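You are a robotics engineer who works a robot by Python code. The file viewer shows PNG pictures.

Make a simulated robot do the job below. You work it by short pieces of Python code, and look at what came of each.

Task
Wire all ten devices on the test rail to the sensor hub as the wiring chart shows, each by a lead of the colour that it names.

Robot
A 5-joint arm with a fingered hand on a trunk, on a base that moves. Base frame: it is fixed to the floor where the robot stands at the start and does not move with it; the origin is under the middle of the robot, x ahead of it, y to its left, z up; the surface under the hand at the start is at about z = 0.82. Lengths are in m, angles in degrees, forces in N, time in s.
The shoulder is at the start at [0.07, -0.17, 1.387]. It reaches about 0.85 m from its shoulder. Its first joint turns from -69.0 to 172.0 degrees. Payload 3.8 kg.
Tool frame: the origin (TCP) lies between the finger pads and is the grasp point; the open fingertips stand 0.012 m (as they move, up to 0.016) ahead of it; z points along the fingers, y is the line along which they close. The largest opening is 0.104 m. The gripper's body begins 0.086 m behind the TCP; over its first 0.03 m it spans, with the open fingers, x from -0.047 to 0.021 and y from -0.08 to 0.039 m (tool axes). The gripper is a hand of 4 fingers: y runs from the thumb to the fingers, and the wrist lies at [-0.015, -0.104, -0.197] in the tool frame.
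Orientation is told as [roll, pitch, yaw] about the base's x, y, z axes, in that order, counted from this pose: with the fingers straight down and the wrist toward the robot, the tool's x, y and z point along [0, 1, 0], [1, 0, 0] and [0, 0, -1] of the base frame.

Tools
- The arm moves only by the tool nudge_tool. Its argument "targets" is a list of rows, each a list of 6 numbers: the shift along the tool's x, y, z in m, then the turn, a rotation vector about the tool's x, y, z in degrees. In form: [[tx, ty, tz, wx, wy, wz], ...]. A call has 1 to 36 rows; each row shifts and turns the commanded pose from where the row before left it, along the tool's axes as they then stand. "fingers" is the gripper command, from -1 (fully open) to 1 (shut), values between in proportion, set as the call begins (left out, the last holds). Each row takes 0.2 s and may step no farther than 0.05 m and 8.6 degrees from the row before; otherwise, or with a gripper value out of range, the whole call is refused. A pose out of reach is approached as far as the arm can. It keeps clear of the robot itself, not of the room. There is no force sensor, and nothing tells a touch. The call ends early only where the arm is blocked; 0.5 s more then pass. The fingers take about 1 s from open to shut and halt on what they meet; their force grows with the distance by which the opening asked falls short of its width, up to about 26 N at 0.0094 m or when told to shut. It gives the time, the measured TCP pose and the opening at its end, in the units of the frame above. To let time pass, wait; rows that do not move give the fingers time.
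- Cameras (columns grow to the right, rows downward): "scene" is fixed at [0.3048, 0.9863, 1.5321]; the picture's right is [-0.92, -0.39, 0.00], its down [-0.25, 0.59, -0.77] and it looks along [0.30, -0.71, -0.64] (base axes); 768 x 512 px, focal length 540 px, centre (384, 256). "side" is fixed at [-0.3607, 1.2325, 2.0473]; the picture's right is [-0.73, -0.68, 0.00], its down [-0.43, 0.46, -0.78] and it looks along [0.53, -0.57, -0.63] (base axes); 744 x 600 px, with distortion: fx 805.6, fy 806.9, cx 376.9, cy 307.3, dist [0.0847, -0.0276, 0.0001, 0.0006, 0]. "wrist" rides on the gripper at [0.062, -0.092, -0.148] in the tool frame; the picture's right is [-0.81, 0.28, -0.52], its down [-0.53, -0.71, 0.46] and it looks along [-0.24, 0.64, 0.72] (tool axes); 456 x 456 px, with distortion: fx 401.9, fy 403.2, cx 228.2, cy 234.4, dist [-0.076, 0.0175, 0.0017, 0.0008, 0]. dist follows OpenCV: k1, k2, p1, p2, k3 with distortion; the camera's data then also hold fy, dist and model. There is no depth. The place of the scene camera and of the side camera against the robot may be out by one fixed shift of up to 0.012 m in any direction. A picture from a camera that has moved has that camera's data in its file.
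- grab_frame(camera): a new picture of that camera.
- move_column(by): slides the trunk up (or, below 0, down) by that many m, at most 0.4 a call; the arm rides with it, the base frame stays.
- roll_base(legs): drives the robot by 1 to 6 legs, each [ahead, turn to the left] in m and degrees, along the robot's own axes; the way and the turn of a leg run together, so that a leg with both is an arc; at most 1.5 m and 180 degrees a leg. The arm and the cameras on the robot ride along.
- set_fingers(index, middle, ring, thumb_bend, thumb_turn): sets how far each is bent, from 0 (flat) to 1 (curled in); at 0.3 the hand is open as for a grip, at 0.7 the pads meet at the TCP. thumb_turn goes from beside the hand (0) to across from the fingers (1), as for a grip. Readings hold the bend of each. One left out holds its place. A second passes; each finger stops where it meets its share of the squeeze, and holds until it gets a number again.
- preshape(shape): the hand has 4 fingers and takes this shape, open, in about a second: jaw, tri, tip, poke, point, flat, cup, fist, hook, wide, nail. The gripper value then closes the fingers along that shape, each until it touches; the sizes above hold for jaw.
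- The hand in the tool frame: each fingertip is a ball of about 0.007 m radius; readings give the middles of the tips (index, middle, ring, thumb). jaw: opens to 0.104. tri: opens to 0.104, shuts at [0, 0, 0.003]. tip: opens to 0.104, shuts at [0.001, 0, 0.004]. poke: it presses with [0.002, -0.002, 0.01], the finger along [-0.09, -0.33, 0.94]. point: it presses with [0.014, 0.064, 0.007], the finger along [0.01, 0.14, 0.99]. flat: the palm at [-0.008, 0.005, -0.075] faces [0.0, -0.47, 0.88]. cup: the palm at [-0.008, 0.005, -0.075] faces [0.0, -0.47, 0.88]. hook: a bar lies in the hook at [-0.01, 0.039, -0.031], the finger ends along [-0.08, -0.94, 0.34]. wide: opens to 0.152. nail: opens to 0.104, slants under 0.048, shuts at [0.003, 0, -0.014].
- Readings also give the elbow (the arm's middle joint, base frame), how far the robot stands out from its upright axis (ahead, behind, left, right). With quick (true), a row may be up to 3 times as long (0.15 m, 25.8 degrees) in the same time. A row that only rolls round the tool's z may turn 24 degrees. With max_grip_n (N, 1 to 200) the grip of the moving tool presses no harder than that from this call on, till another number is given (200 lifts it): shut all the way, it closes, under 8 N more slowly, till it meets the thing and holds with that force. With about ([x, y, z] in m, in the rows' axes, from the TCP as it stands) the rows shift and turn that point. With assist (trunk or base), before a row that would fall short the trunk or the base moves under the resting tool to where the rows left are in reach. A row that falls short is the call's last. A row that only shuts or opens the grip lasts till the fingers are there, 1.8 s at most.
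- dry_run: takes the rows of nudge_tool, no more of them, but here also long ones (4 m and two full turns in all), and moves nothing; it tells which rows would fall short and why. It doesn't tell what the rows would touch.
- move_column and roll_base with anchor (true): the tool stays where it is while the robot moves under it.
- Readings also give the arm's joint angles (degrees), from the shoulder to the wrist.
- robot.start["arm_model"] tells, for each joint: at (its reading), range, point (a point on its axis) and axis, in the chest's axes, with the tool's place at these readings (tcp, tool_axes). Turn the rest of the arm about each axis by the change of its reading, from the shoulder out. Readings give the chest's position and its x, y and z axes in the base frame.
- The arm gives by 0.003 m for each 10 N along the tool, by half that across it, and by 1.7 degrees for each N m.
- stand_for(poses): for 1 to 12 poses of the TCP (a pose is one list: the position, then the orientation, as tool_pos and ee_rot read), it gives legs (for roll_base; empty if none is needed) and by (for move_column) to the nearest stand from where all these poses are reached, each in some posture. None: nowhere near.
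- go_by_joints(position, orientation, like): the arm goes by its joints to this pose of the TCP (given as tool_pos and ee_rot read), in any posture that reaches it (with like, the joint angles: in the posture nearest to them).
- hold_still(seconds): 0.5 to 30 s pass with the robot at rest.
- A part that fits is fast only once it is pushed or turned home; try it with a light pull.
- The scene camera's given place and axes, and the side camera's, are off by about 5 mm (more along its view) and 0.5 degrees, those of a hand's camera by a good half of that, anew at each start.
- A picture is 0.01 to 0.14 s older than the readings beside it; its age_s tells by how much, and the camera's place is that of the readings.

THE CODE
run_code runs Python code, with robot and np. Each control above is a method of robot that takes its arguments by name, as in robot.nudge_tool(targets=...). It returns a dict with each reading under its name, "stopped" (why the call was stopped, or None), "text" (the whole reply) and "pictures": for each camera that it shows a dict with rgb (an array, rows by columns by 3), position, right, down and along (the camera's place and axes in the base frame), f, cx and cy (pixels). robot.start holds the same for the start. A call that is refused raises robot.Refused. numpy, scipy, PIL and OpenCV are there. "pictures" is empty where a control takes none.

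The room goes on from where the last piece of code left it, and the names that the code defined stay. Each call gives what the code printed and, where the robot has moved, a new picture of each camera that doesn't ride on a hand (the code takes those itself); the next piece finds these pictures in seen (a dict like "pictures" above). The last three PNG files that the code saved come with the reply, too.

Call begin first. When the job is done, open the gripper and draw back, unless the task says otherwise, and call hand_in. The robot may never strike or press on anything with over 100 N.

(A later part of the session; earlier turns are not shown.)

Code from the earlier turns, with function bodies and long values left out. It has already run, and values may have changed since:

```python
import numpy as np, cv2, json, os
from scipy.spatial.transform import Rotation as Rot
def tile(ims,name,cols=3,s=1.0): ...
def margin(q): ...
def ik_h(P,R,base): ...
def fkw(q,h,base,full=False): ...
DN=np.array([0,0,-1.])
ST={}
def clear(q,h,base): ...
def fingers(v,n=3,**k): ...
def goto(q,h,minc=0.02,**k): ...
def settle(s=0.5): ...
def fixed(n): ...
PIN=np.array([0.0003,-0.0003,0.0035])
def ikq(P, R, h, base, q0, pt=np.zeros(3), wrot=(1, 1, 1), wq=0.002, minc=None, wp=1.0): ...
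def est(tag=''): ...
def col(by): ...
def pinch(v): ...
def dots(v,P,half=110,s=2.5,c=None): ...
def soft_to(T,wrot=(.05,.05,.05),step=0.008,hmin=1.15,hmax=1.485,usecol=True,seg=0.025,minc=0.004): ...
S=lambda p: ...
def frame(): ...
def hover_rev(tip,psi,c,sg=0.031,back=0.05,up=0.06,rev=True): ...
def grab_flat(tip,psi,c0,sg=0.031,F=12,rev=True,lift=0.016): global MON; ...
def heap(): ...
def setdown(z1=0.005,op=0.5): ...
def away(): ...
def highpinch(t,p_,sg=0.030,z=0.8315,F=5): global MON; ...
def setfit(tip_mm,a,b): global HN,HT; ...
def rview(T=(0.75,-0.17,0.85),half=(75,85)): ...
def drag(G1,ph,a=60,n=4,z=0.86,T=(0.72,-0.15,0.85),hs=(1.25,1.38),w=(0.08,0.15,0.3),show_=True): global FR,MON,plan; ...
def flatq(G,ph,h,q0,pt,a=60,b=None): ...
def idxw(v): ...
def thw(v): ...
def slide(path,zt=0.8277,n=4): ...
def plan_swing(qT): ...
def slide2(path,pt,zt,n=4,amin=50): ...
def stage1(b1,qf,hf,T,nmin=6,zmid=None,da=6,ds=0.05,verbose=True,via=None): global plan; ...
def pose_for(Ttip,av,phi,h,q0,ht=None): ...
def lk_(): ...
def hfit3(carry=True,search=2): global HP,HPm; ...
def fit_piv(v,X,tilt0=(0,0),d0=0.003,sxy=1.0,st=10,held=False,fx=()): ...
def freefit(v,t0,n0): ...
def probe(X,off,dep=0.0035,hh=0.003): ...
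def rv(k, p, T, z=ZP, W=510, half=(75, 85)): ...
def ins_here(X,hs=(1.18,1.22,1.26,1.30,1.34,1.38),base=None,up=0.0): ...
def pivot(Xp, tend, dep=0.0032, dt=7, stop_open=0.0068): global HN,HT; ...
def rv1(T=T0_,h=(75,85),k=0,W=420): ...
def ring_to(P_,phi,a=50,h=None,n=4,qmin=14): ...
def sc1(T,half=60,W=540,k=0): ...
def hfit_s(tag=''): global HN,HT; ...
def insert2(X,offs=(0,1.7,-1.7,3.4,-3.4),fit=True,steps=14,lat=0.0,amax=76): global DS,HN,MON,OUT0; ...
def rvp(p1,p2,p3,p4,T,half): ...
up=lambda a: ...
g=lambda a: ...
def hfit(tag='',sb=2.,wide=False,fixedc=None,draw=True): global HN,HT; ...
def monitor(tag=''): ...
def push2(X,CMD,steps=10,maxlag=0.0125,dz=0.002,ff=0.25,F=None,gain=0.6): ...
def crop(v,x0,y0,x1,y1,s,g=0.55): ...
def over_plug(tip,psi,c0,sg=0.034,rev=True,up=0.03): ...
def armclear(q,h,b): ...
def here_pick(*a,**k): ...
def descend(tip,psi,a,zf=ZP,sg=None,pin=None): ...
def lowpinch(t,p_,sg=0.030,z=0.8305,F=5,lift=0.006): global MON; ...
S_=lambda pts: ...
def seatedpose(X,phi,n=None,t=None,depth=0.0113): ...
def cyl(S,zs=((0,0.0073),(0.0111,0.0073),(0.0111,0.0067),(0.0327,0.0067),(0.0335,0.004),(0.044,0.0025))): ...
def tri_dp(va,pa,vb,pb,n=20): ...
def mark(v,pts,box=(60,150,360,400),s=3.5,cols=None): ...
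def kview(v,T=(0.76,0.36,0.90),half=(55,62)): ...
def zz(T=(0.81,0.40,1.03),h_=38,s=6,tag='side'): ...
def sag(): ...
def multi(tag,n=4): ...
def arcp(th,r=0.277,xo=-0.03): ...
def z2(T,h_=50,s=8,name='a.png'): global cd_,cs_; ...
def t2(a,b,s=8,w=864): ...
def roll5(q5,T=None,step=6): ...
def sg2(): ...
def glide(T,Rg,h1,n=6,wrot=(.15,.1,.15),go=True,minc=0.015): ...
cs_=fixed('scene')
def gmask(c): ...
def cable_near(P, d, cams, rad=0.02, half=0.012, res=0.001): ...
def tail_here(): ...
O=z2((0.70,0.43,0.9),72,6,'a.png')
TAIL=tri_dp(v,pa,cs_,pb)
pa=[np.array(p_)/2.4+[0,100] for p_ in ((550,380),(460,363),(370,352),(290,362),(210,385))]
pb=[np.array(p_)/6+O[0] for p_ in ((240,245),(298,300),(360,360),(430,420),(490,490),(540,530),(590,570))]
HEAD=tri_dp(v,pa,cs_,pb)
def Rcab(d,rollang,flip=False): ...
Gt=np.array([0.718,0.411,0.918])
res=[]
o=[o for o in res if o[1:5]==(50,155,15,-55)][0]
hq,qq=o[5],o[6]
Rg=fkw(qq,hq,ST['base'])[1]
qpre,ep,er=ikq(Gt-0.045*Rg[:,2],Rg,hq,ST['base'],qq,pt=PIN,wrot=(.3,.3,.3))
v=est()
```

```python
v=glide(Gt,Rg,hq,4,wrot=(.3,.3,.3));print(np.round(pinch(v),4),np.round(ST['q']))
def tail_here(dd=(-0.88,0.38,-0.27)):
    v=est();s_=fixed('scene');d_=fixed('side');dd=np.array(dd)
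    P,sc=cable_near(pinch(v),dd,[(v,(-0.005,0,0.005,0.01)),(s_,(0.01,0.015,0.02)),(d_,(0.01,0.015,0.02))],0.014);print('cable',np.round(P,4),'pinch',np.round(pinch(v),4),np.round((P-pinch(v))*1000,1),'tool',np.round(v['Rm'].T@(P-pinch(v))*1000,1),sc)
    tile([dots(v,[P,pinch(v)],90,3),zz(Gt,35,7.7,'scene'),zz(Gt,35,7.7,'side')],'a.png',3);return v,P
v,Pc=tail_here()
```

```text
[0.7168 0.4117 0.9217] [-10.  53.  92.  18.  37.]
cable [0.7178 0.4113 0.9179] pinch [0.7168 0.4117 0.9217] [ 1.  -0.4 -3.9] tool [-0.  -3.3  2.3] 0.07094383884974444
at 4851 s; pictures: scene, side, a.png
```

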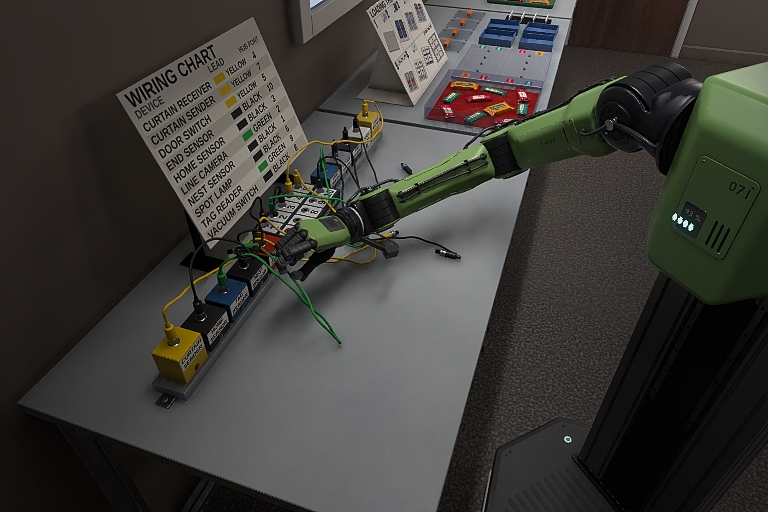

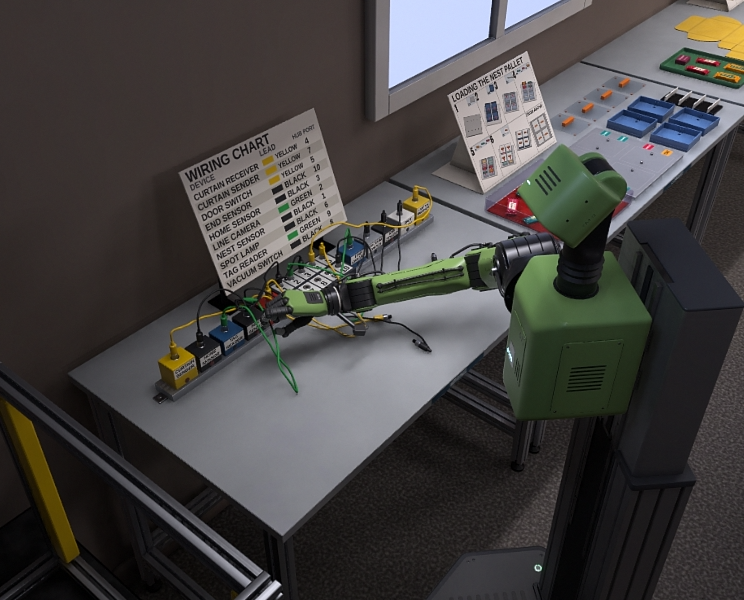

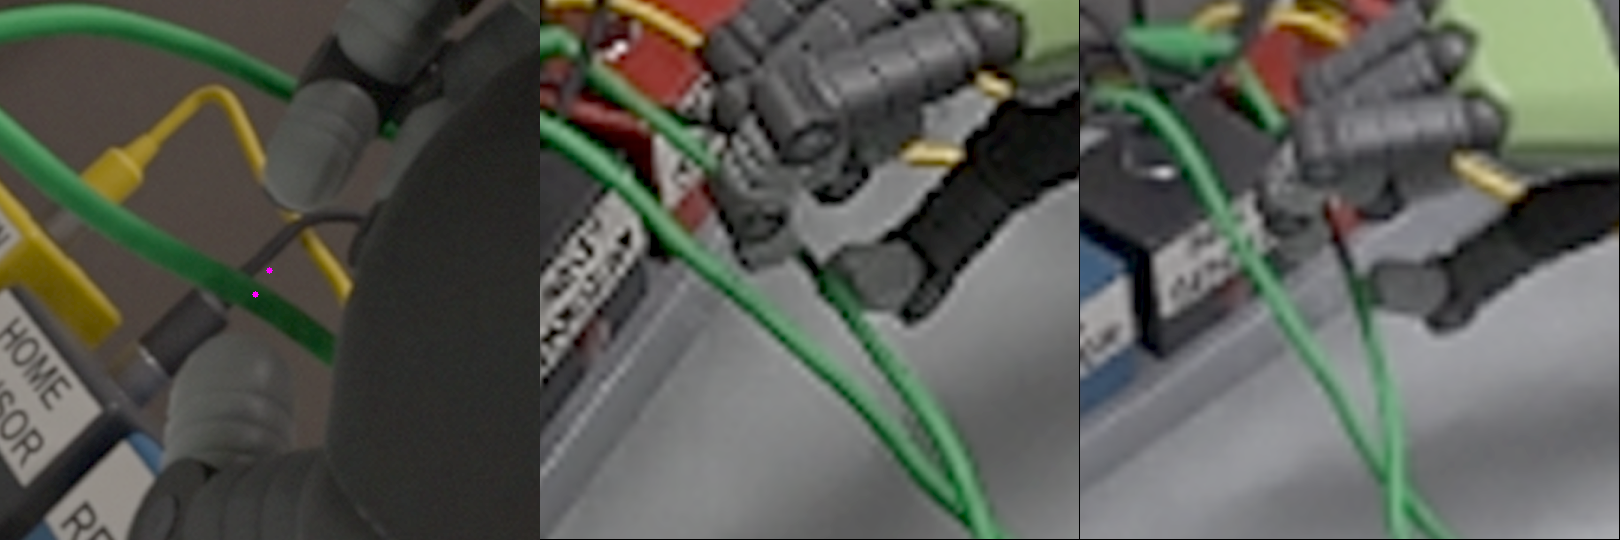

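```python
col(-0.004);settle();v,Pc=tail_here();i0=dots(v,[Pc,pinch(v)],90,3)
fingers(1.0,7,max_grip_n=10);settle();v=est();print(ST['r']['opening'],ST['r']['fingertips']);tile([i0,dots(v,[pinch(v)],90,3),zz(Gt,35,7.7,'scene')],'a.png',3)
```

```text
cable [0.717  0.4126 0.9176] pinch [0.7163 0.4118 0.9185] [ 0.6  0.8 -1. ] tool [ 0.  -0.2  1.4] 0.08842946357628335
0.0 [[0.0043, 0.0039, -0.0128], [-0.0086, -0.0018, -0.0589], [-0.0247, -0.005, -0.0663], [0.0032, -0.0103, -0.0153]]
at 4856 s; pictures: scene, side, a.png
```

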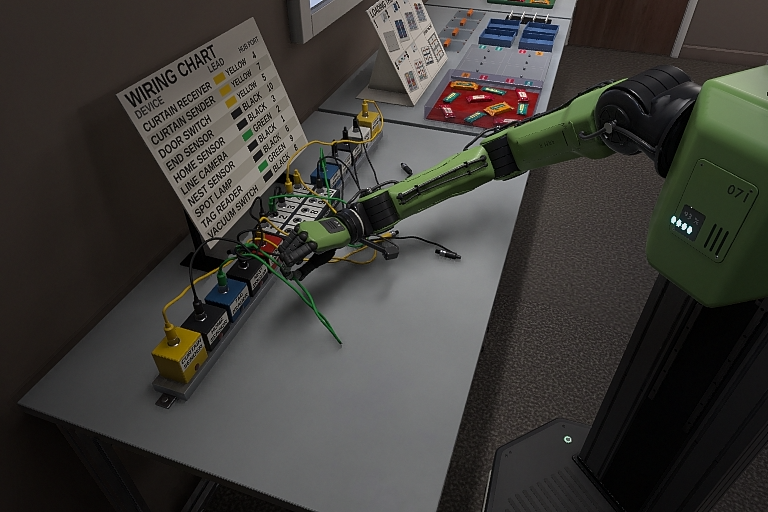

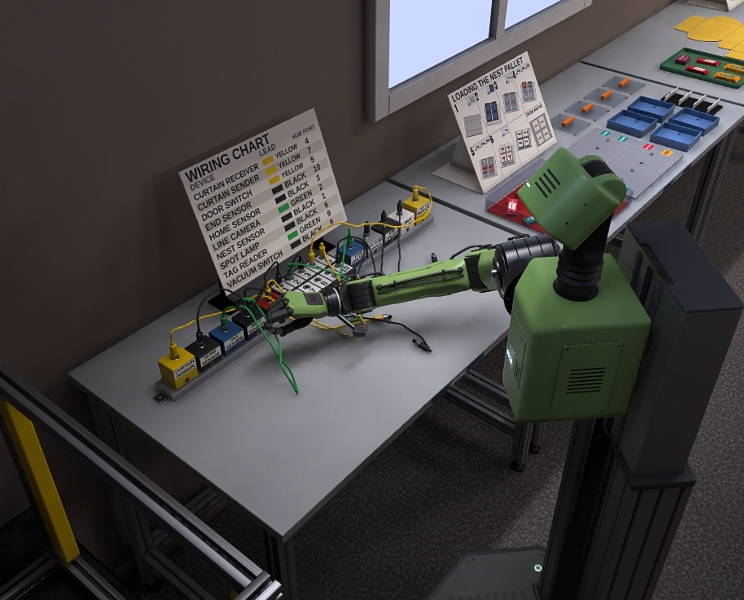

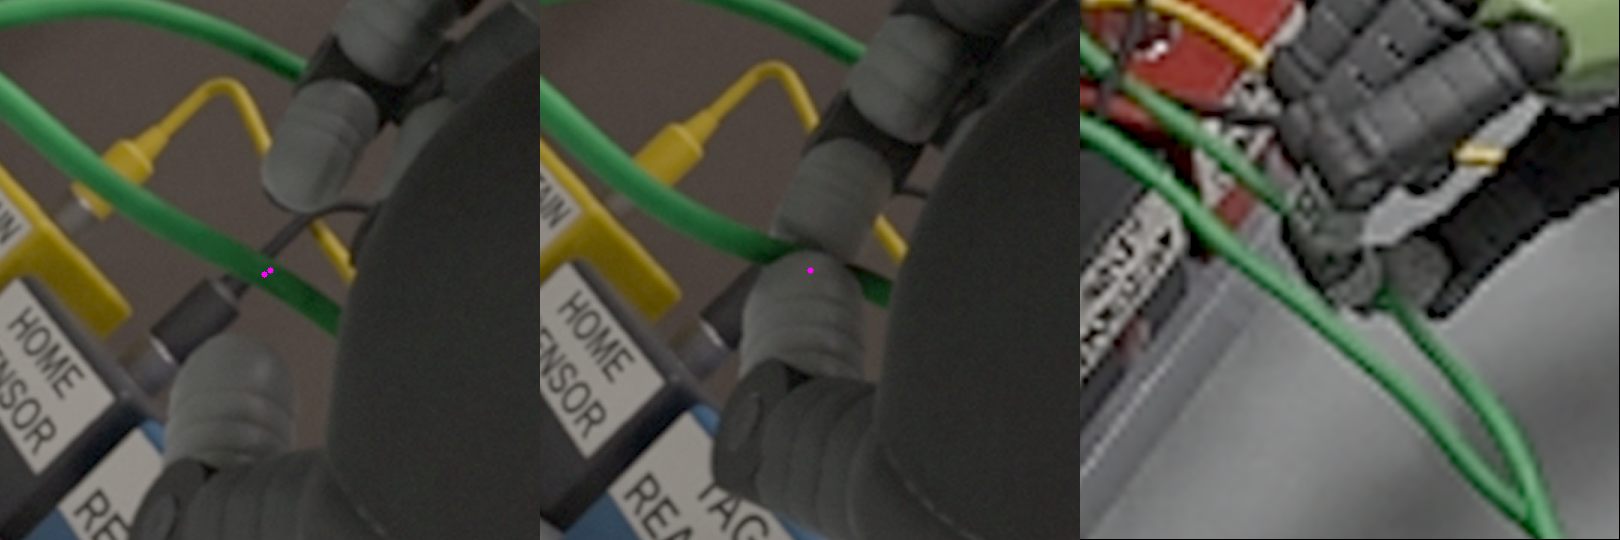

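```python
IM=[];P_=pinch(v)
for k in (1,2,3):
    v=soft_to(P_+k*np.array([-0.018,-0.008,-0.002]),wrot=(.1,.1,.1),usecol=False);print(np.round(pinch(v),3),np.round(ST['q']),ST['r']['fingertips'][0],ST['r']['fingertips'][3]);IM+=[zz((0.75,0.41,0.94),45,6,'scene'),zz((0.75,0.41,0.94),45,6,'side')]
tile(IM[::2]+IM[1::2],'a.png',3);tile([dots(v,[pinch(v)],90,3)],'b.png',1)
```

```text
[0.698 0.403 0.913] [-14.  57.  94.  20.  40.] [0.0043, 0.0039, -0.0128] [0.0032, -0.0103, -0.0153]
[0.679 0.393 0.912] [-17.  60.  95.  24.  42.] [0.0043, 0.0039, -0.0128] [0.0032, -0.0103, -0.0153]
[0.662 0.387 0.91 ] [-20.  62.  95.  27.  43.] [0.0043, 0.0039, -0.0128] [0.0032, -0.0103, -0.0153]
at 4861 s; pictures: scene, side, a.png, b.png
```

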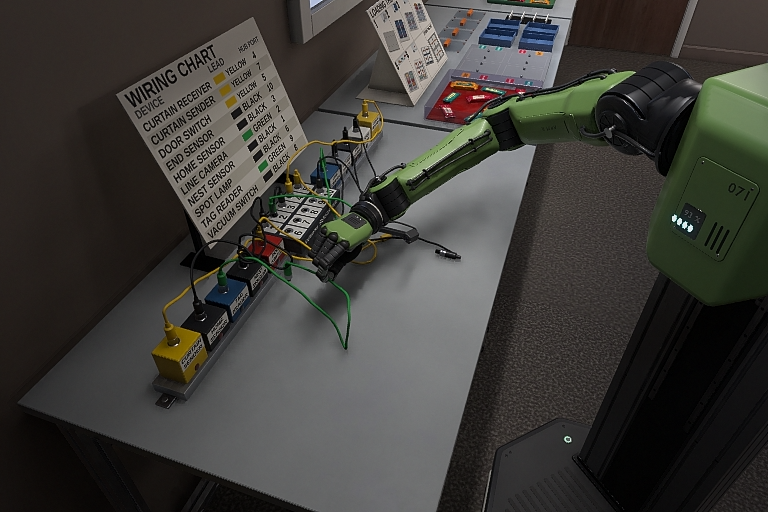

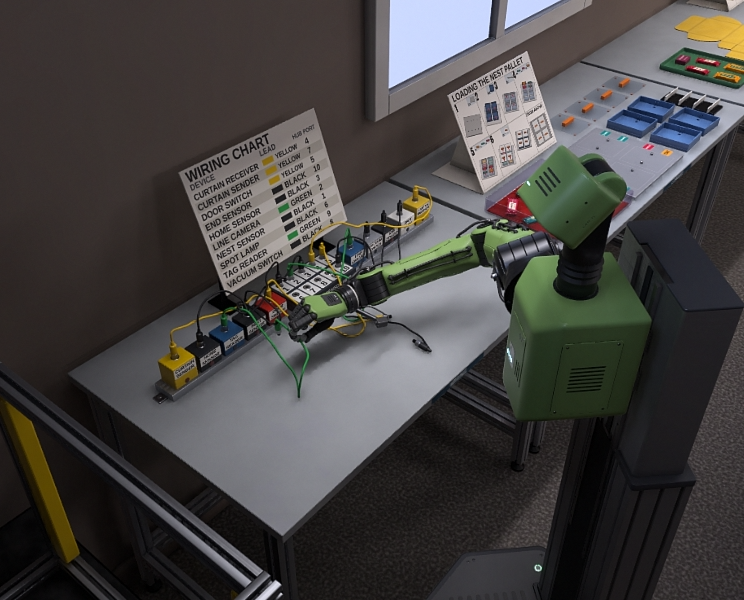

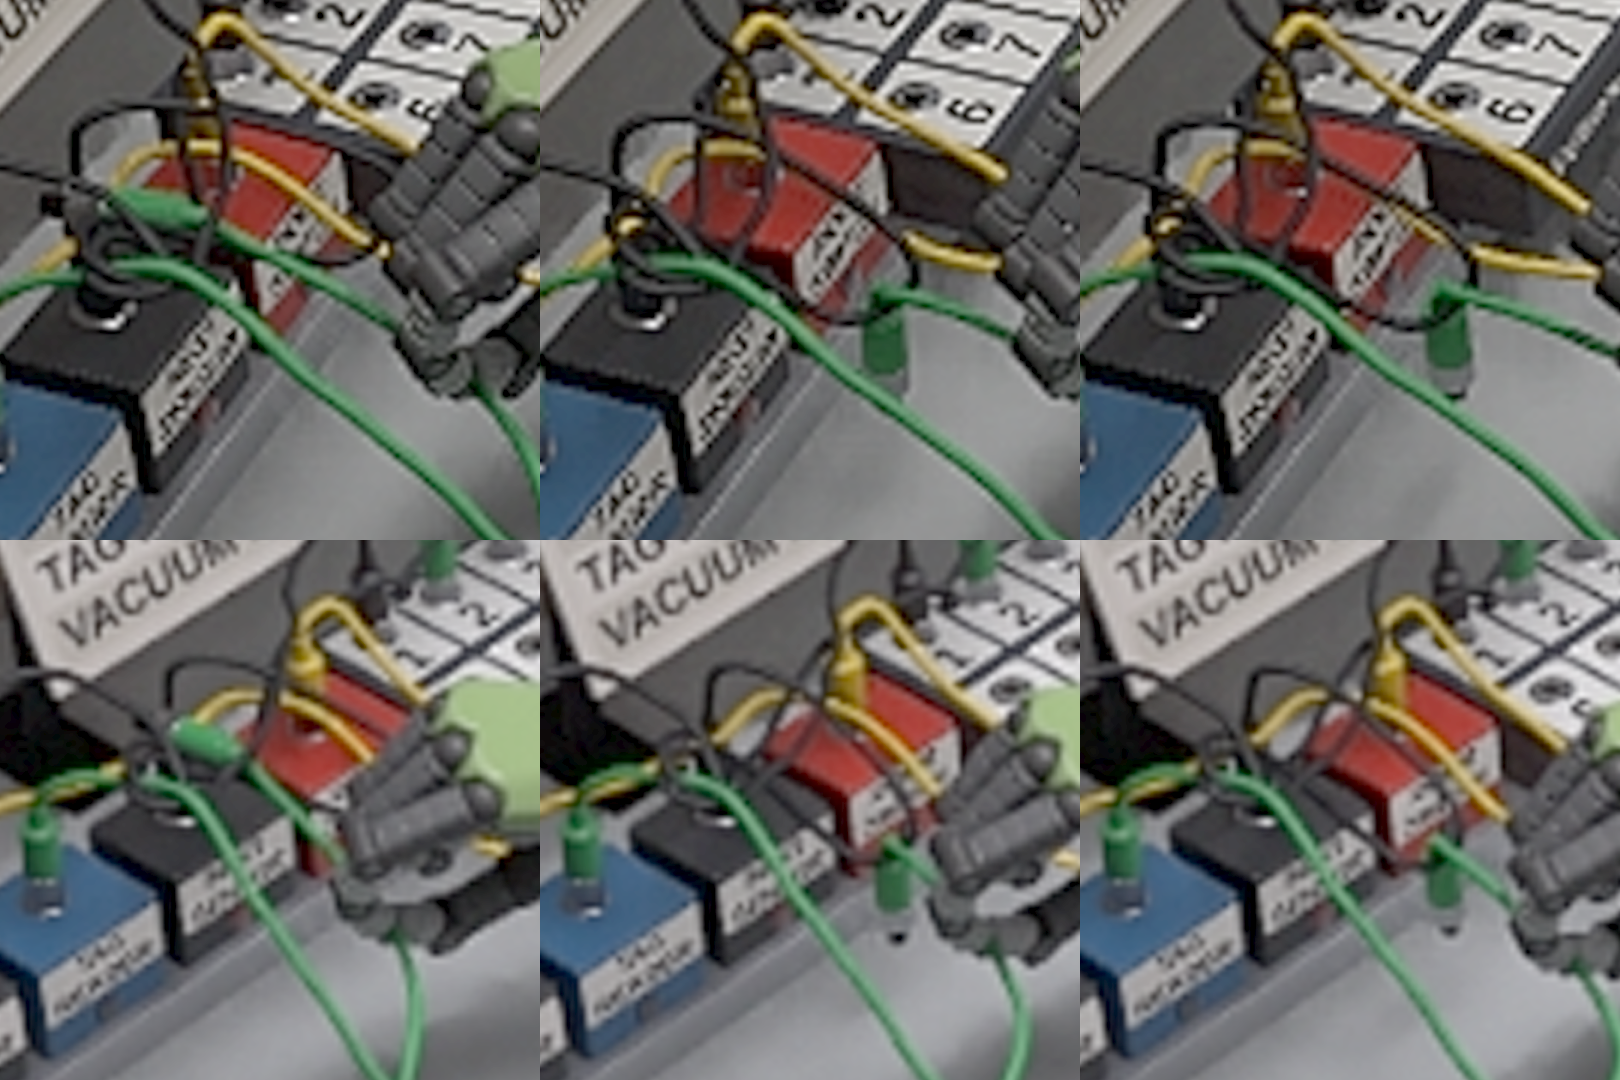

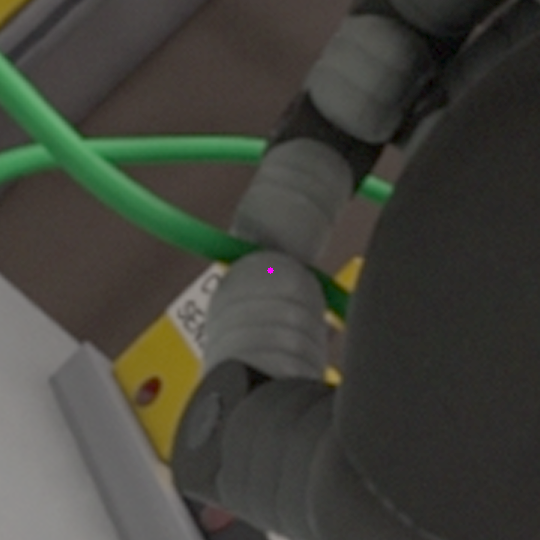

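```python
IM=[]
for T_ in ((0.69,0.385,0.96),(0.715,0.38,1.00),(0.72,0.375,1.05)):
    v=soft_to(T_,wrot=(.1,.1,.1));print(np.round(pinch(v),3),np.round(ST['q']),ST['r']['fingertips'][0],ST['r']['fingertips'][3]);IM+=[zz((0.74,0.39,0.95),50,5.4,'scene'),zz((0.74,0.39,0.95),50,5.4,'side')]
tile(IM[::2]+IM[1::2],'a.png',3)
```

```text
[0.691 0.385 0.962] [-17.  61.  92.  26.  42.] [0.0043, 0.0039, -0.0128] [0.0032, -0.0103, -0.0153]
[0.715 0.379 1.001] [-14.  60.  88.  26.  42.] [0.0043, 0.0039, -0.0128] [0.0032, -0.0103, -0.0153]
[0.719 0.375 1.049] [-14.  60.  87.  27.  42.] [0.0043, 0.0039, -0.0128] [0.0032, -0.0103, -0.0153]
at 4876 s; pictures: scene, side, a.png
```

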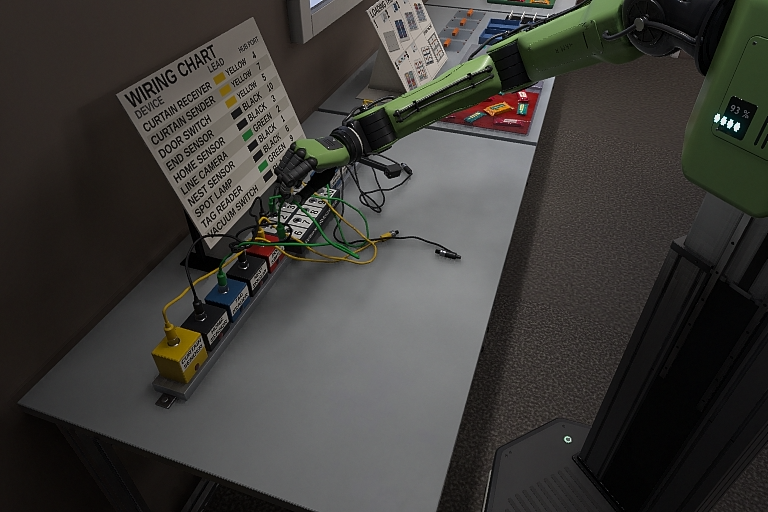

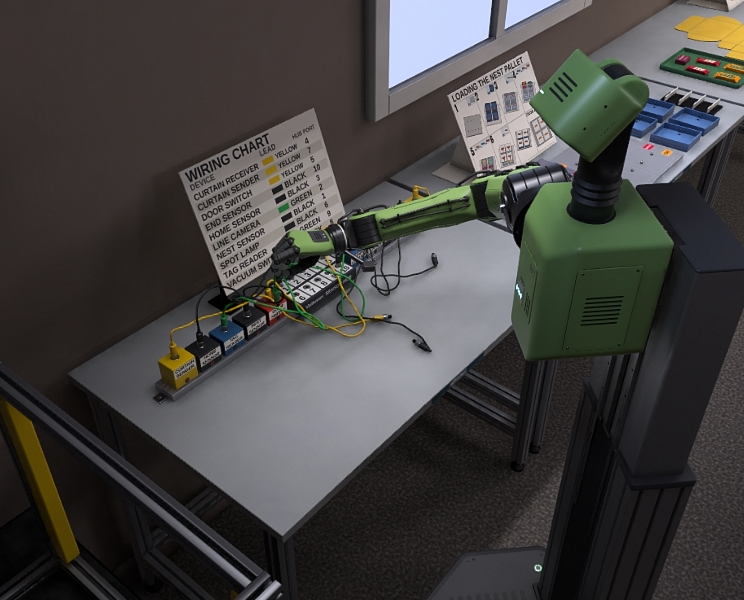

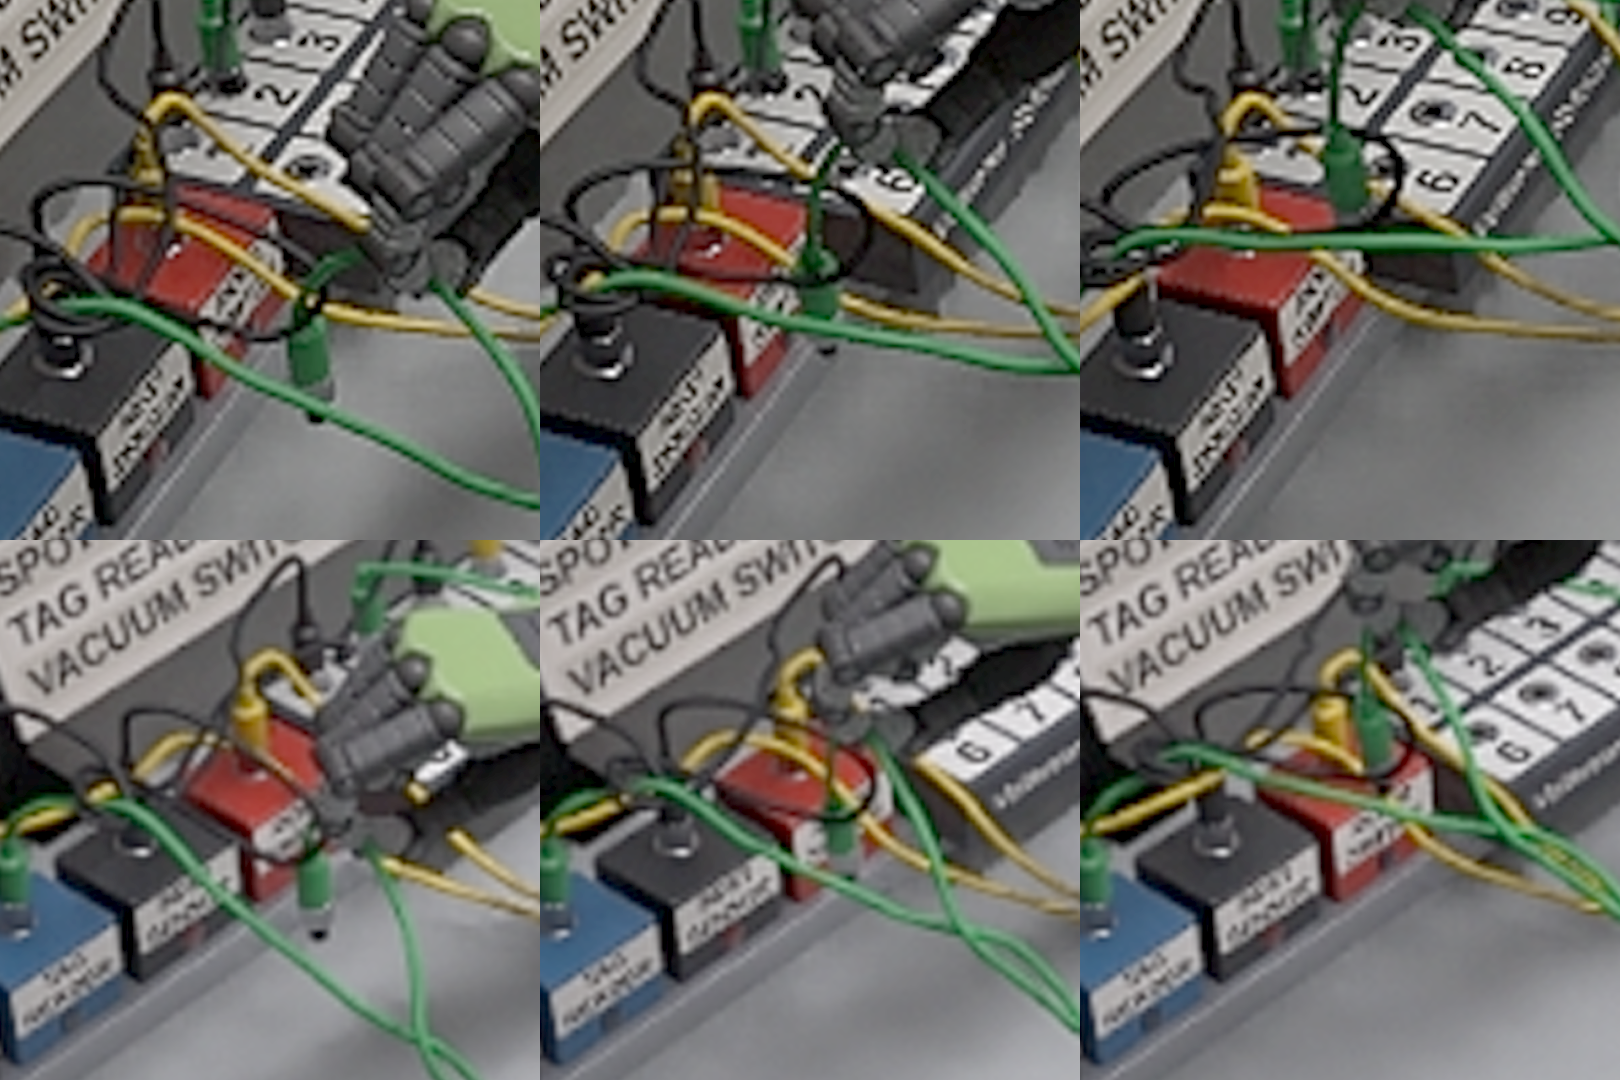

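```python
IM=[]
for T_ in ((0.72,0.375,1.11),(0.62,0.35,1.11),(0.53,0.33,1.09)):
    v=soft_to(T_,wrot=(.1,.1,.1));print(np.round(pinch(v),3),np.round(ST['q']),ST['r']['fingertips'][0],ST['r']['fingertips'][3]);IM+=[zz((0.68,0.39,0.99),90,3,'scene'),zz((0.68,0.39,0.99),90,3,'side')]
tile(IM[::2]+IM[1::2],'a.png',3)
```

```text
[0.721 0.376 1.11 ] [-14.  60.  87.  27.  42.] [0.0043, 0.0039, -0.0128] [0.0032, -0.0103, -0.0153]
[0.62  0.35  1.111] [-26.  69.  91.  48.  47.] [0.0042, 0.0035, -0.0133] [0.0032, -0.0103, -0.0153]
[0.53  0.329 1.088] [-35.  70.  96.  60.  43.] [0.0041, 0.0041, -0.0129] [0.0032, -0.0103, -0.0153]
at 4895 s; pictures: scene, side, a.png
```

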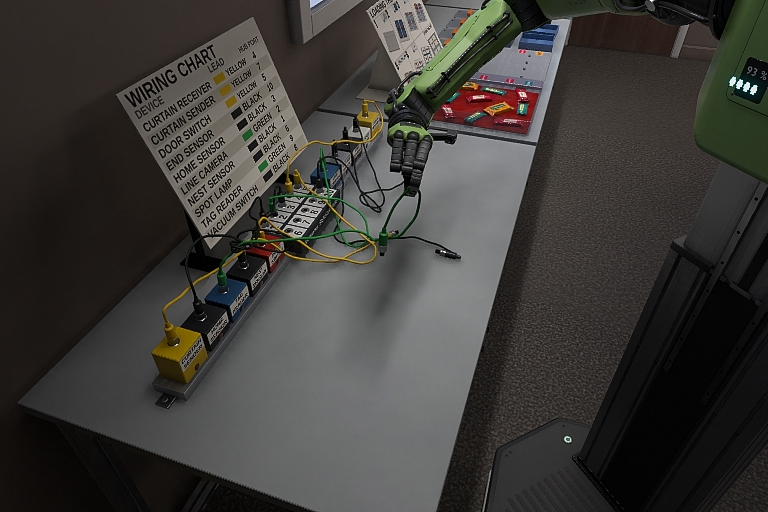

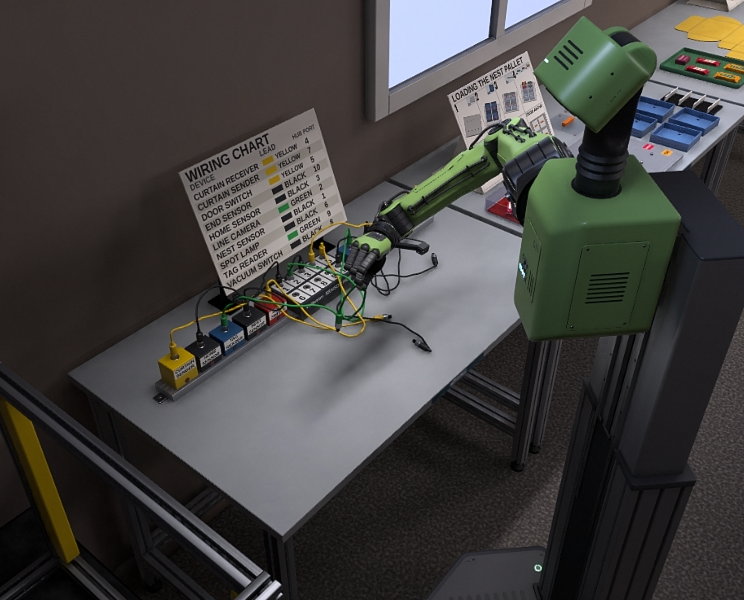

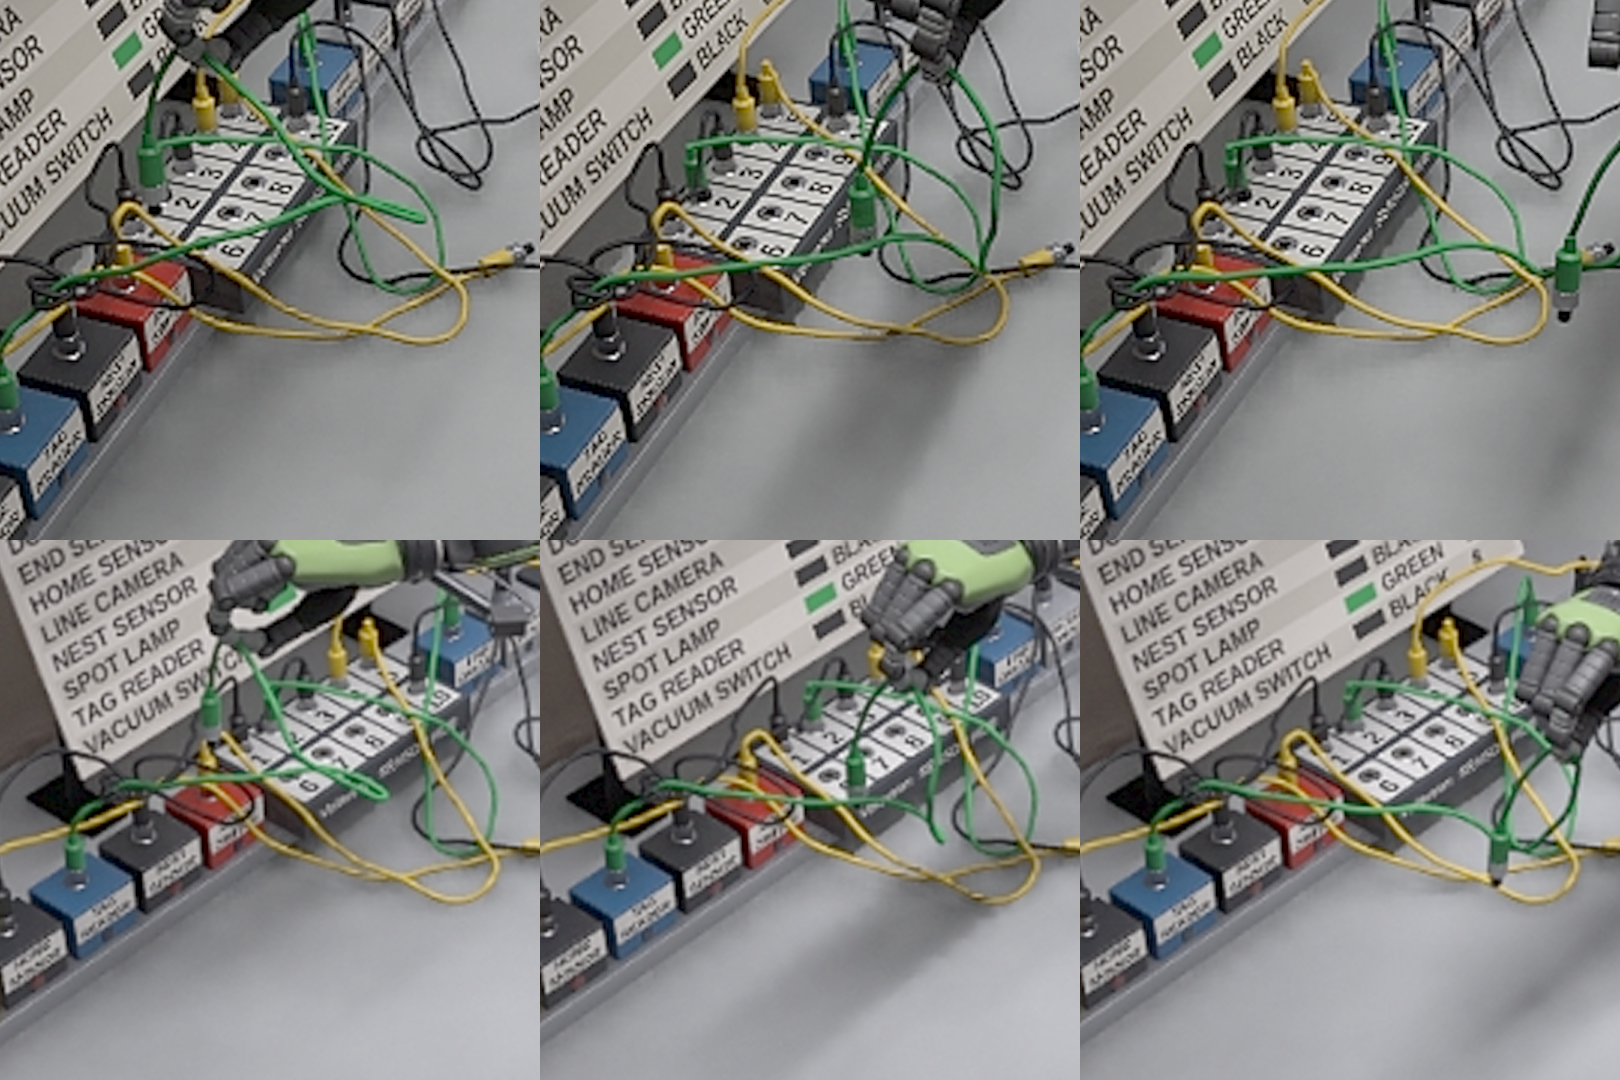

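```python
v=soft_to((0.53,0.42,1.03),wrot=(.1,.1,.1));v=soft_to((0.53,0.46,0.965),wrot=(.1,.1,.1));print(np.round(pinch(v),3),np.round(ST['q']),ST['h'],np.round(v['Rm'],2));O=z2((0.58,0.44,0.9),90,4.8)
```

```text
[0.531 0.459 0.966] [-23.  34. 119.   6.  22.] 1.2666 [[-0.91  0.07  0.4 ]
 [ 0.38  0.53  0.76]
 [-0.16  0.85 -0.51]]
org [264.9497 225.541 ] [216.0482 281.6236]
at 4915 s; pictures: scene, side, a.png
```

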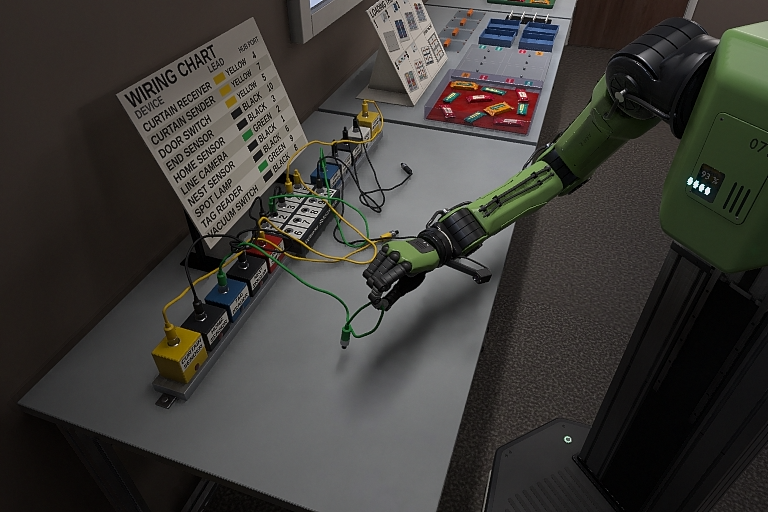

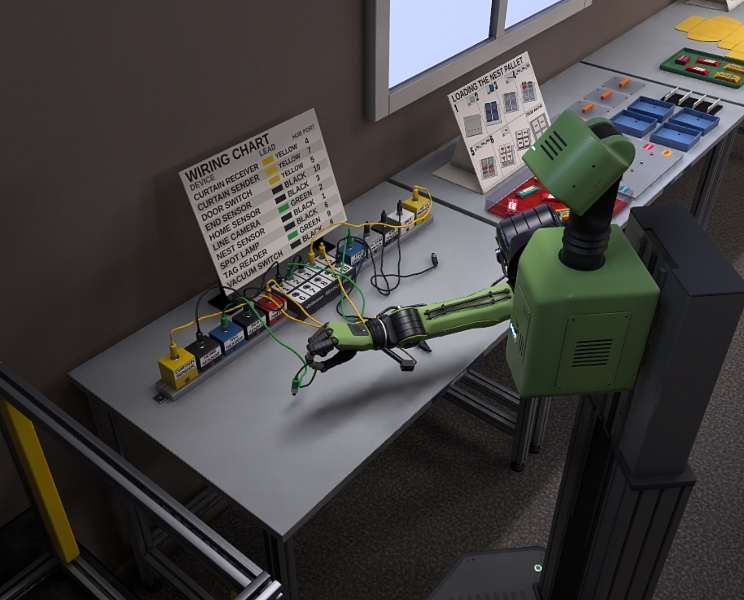

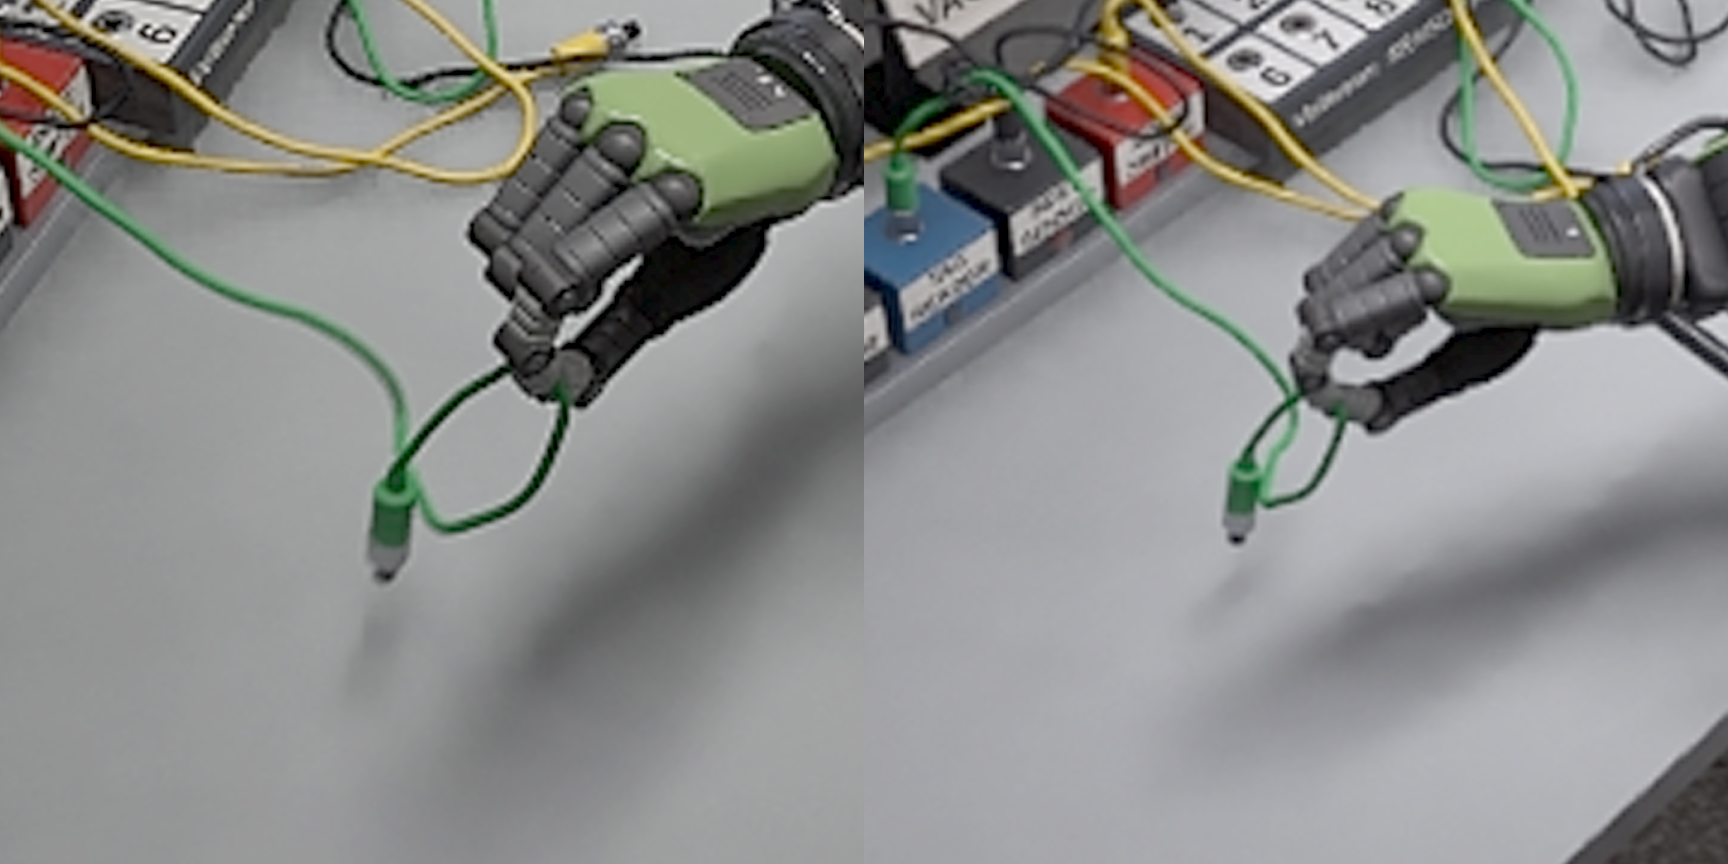

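```python
print('tip',t2((385,575),(1237,538),4.8),'boot',t2((402,462),(1250,452),4.8))
v=soft_to((0.53,0.54,0.965),wrot=(.1,.1,.1));v=soft_to((0.53,0.54,0.935),wrot=(.1,.1,.1));IM=[zz((0.57,0.5,0.88),70,3.8,'scene')]
v=soft_to((0.505,0.49,0.90),wrot=(.1,.1,.1));IM+=[zz((0.57,0.5,0.88),70,3.8,'scene'),zz((0.57,0.5,0.88),70,3.8,'side')];tile(IM,'a.png',3);print(np.round(pinch(v),3),np.round(ST['q']),ST['h'],clear(ST['q'],ST['h'],ST['base']))
```

```text
tip (array([0.584, 0.473, 0.86 ]), array([1.2, 1.2])) boot (array([0.577, 0.467, 0.911]), array([1.7, 1.7]))
[0.507 0.491 0.901] [-21.  14. 121.   1.   7.] 1.2005 0.023805508605606374
at 4929 s; pictures: scene, side, a.png
```

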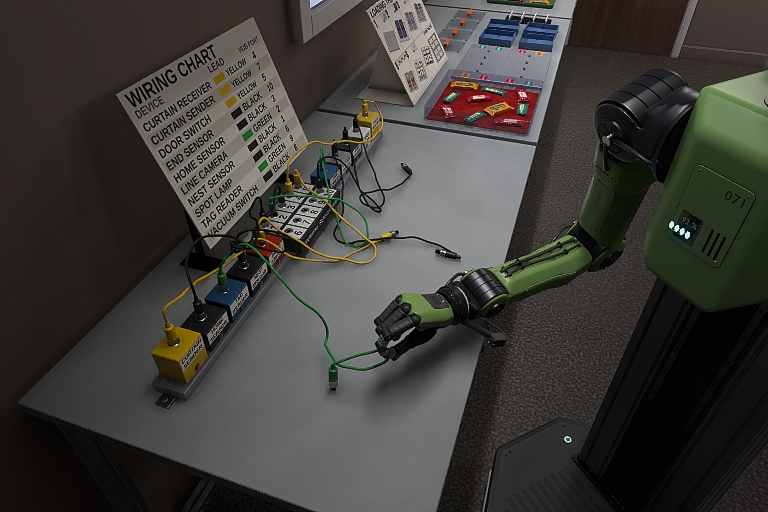

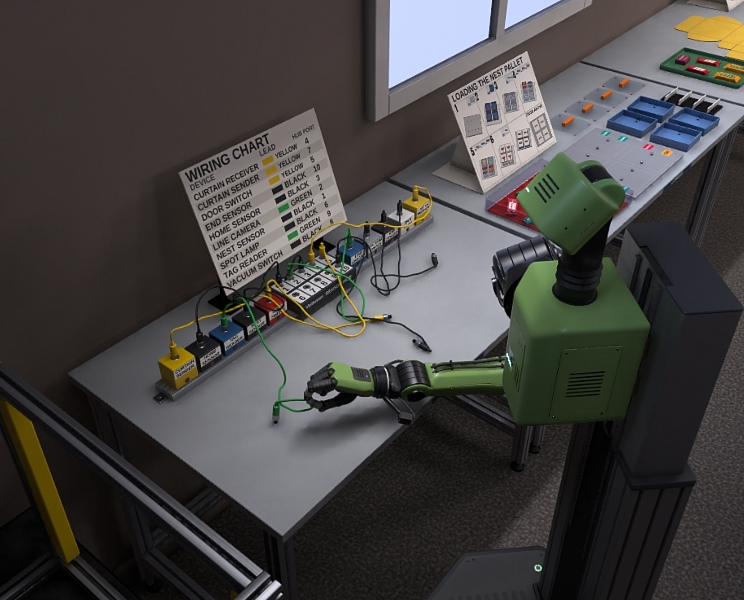

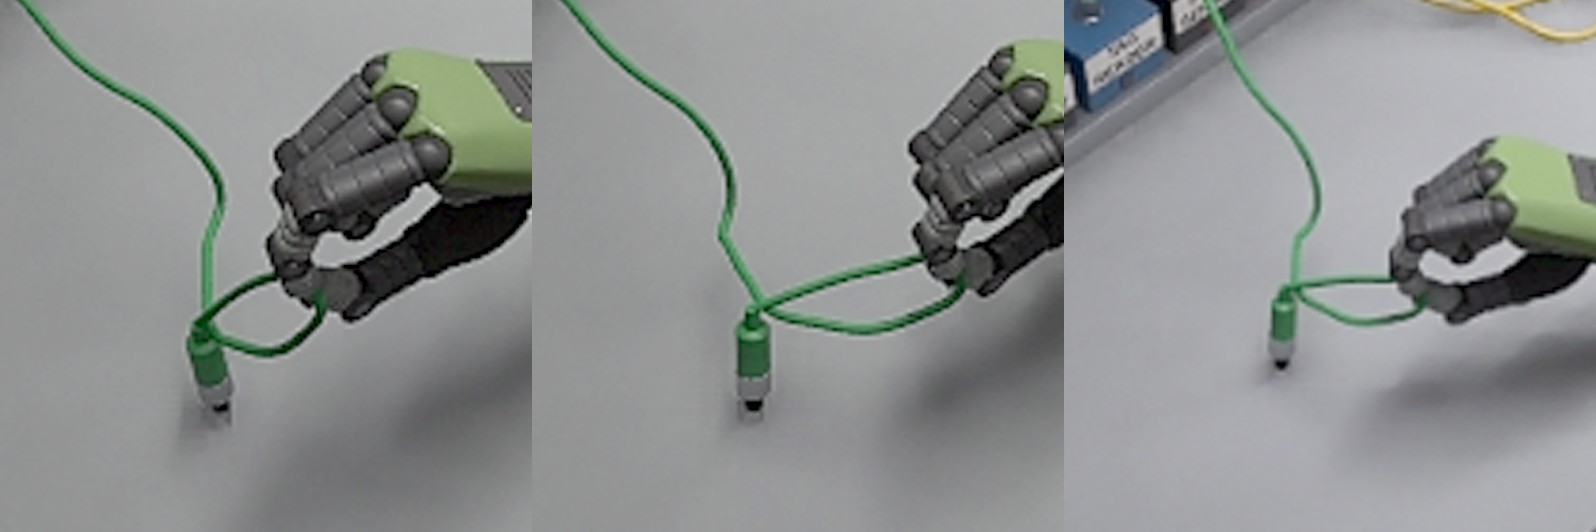

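```python
v=soft_to((0.505,0.45,0.90),wrot=(.1,.1,.1));IM=[zz((0.57,0.48,0.86),70,3.8,'scene')]
v=soft_to((0.505,0.42,0.897),wrot=(.1,.1,.1));IM+=[zz((0.57,0.48,0.86),70,3.8,'scene')]
fingers(0.4,4);settle();IM+=[zz((0.57,0.48,0.86),70,3.8,'scene')];tile(IM,'a.png',3);print(np.round(ST['q']),ST['h'],clear(ST['q'],ST['h'],ST['base']))
```

```text
[-31.  50. 118.  18.  30.] 1.2023 0.040889384662397006
at 4936 s; pictures: scene, side, a.png
```

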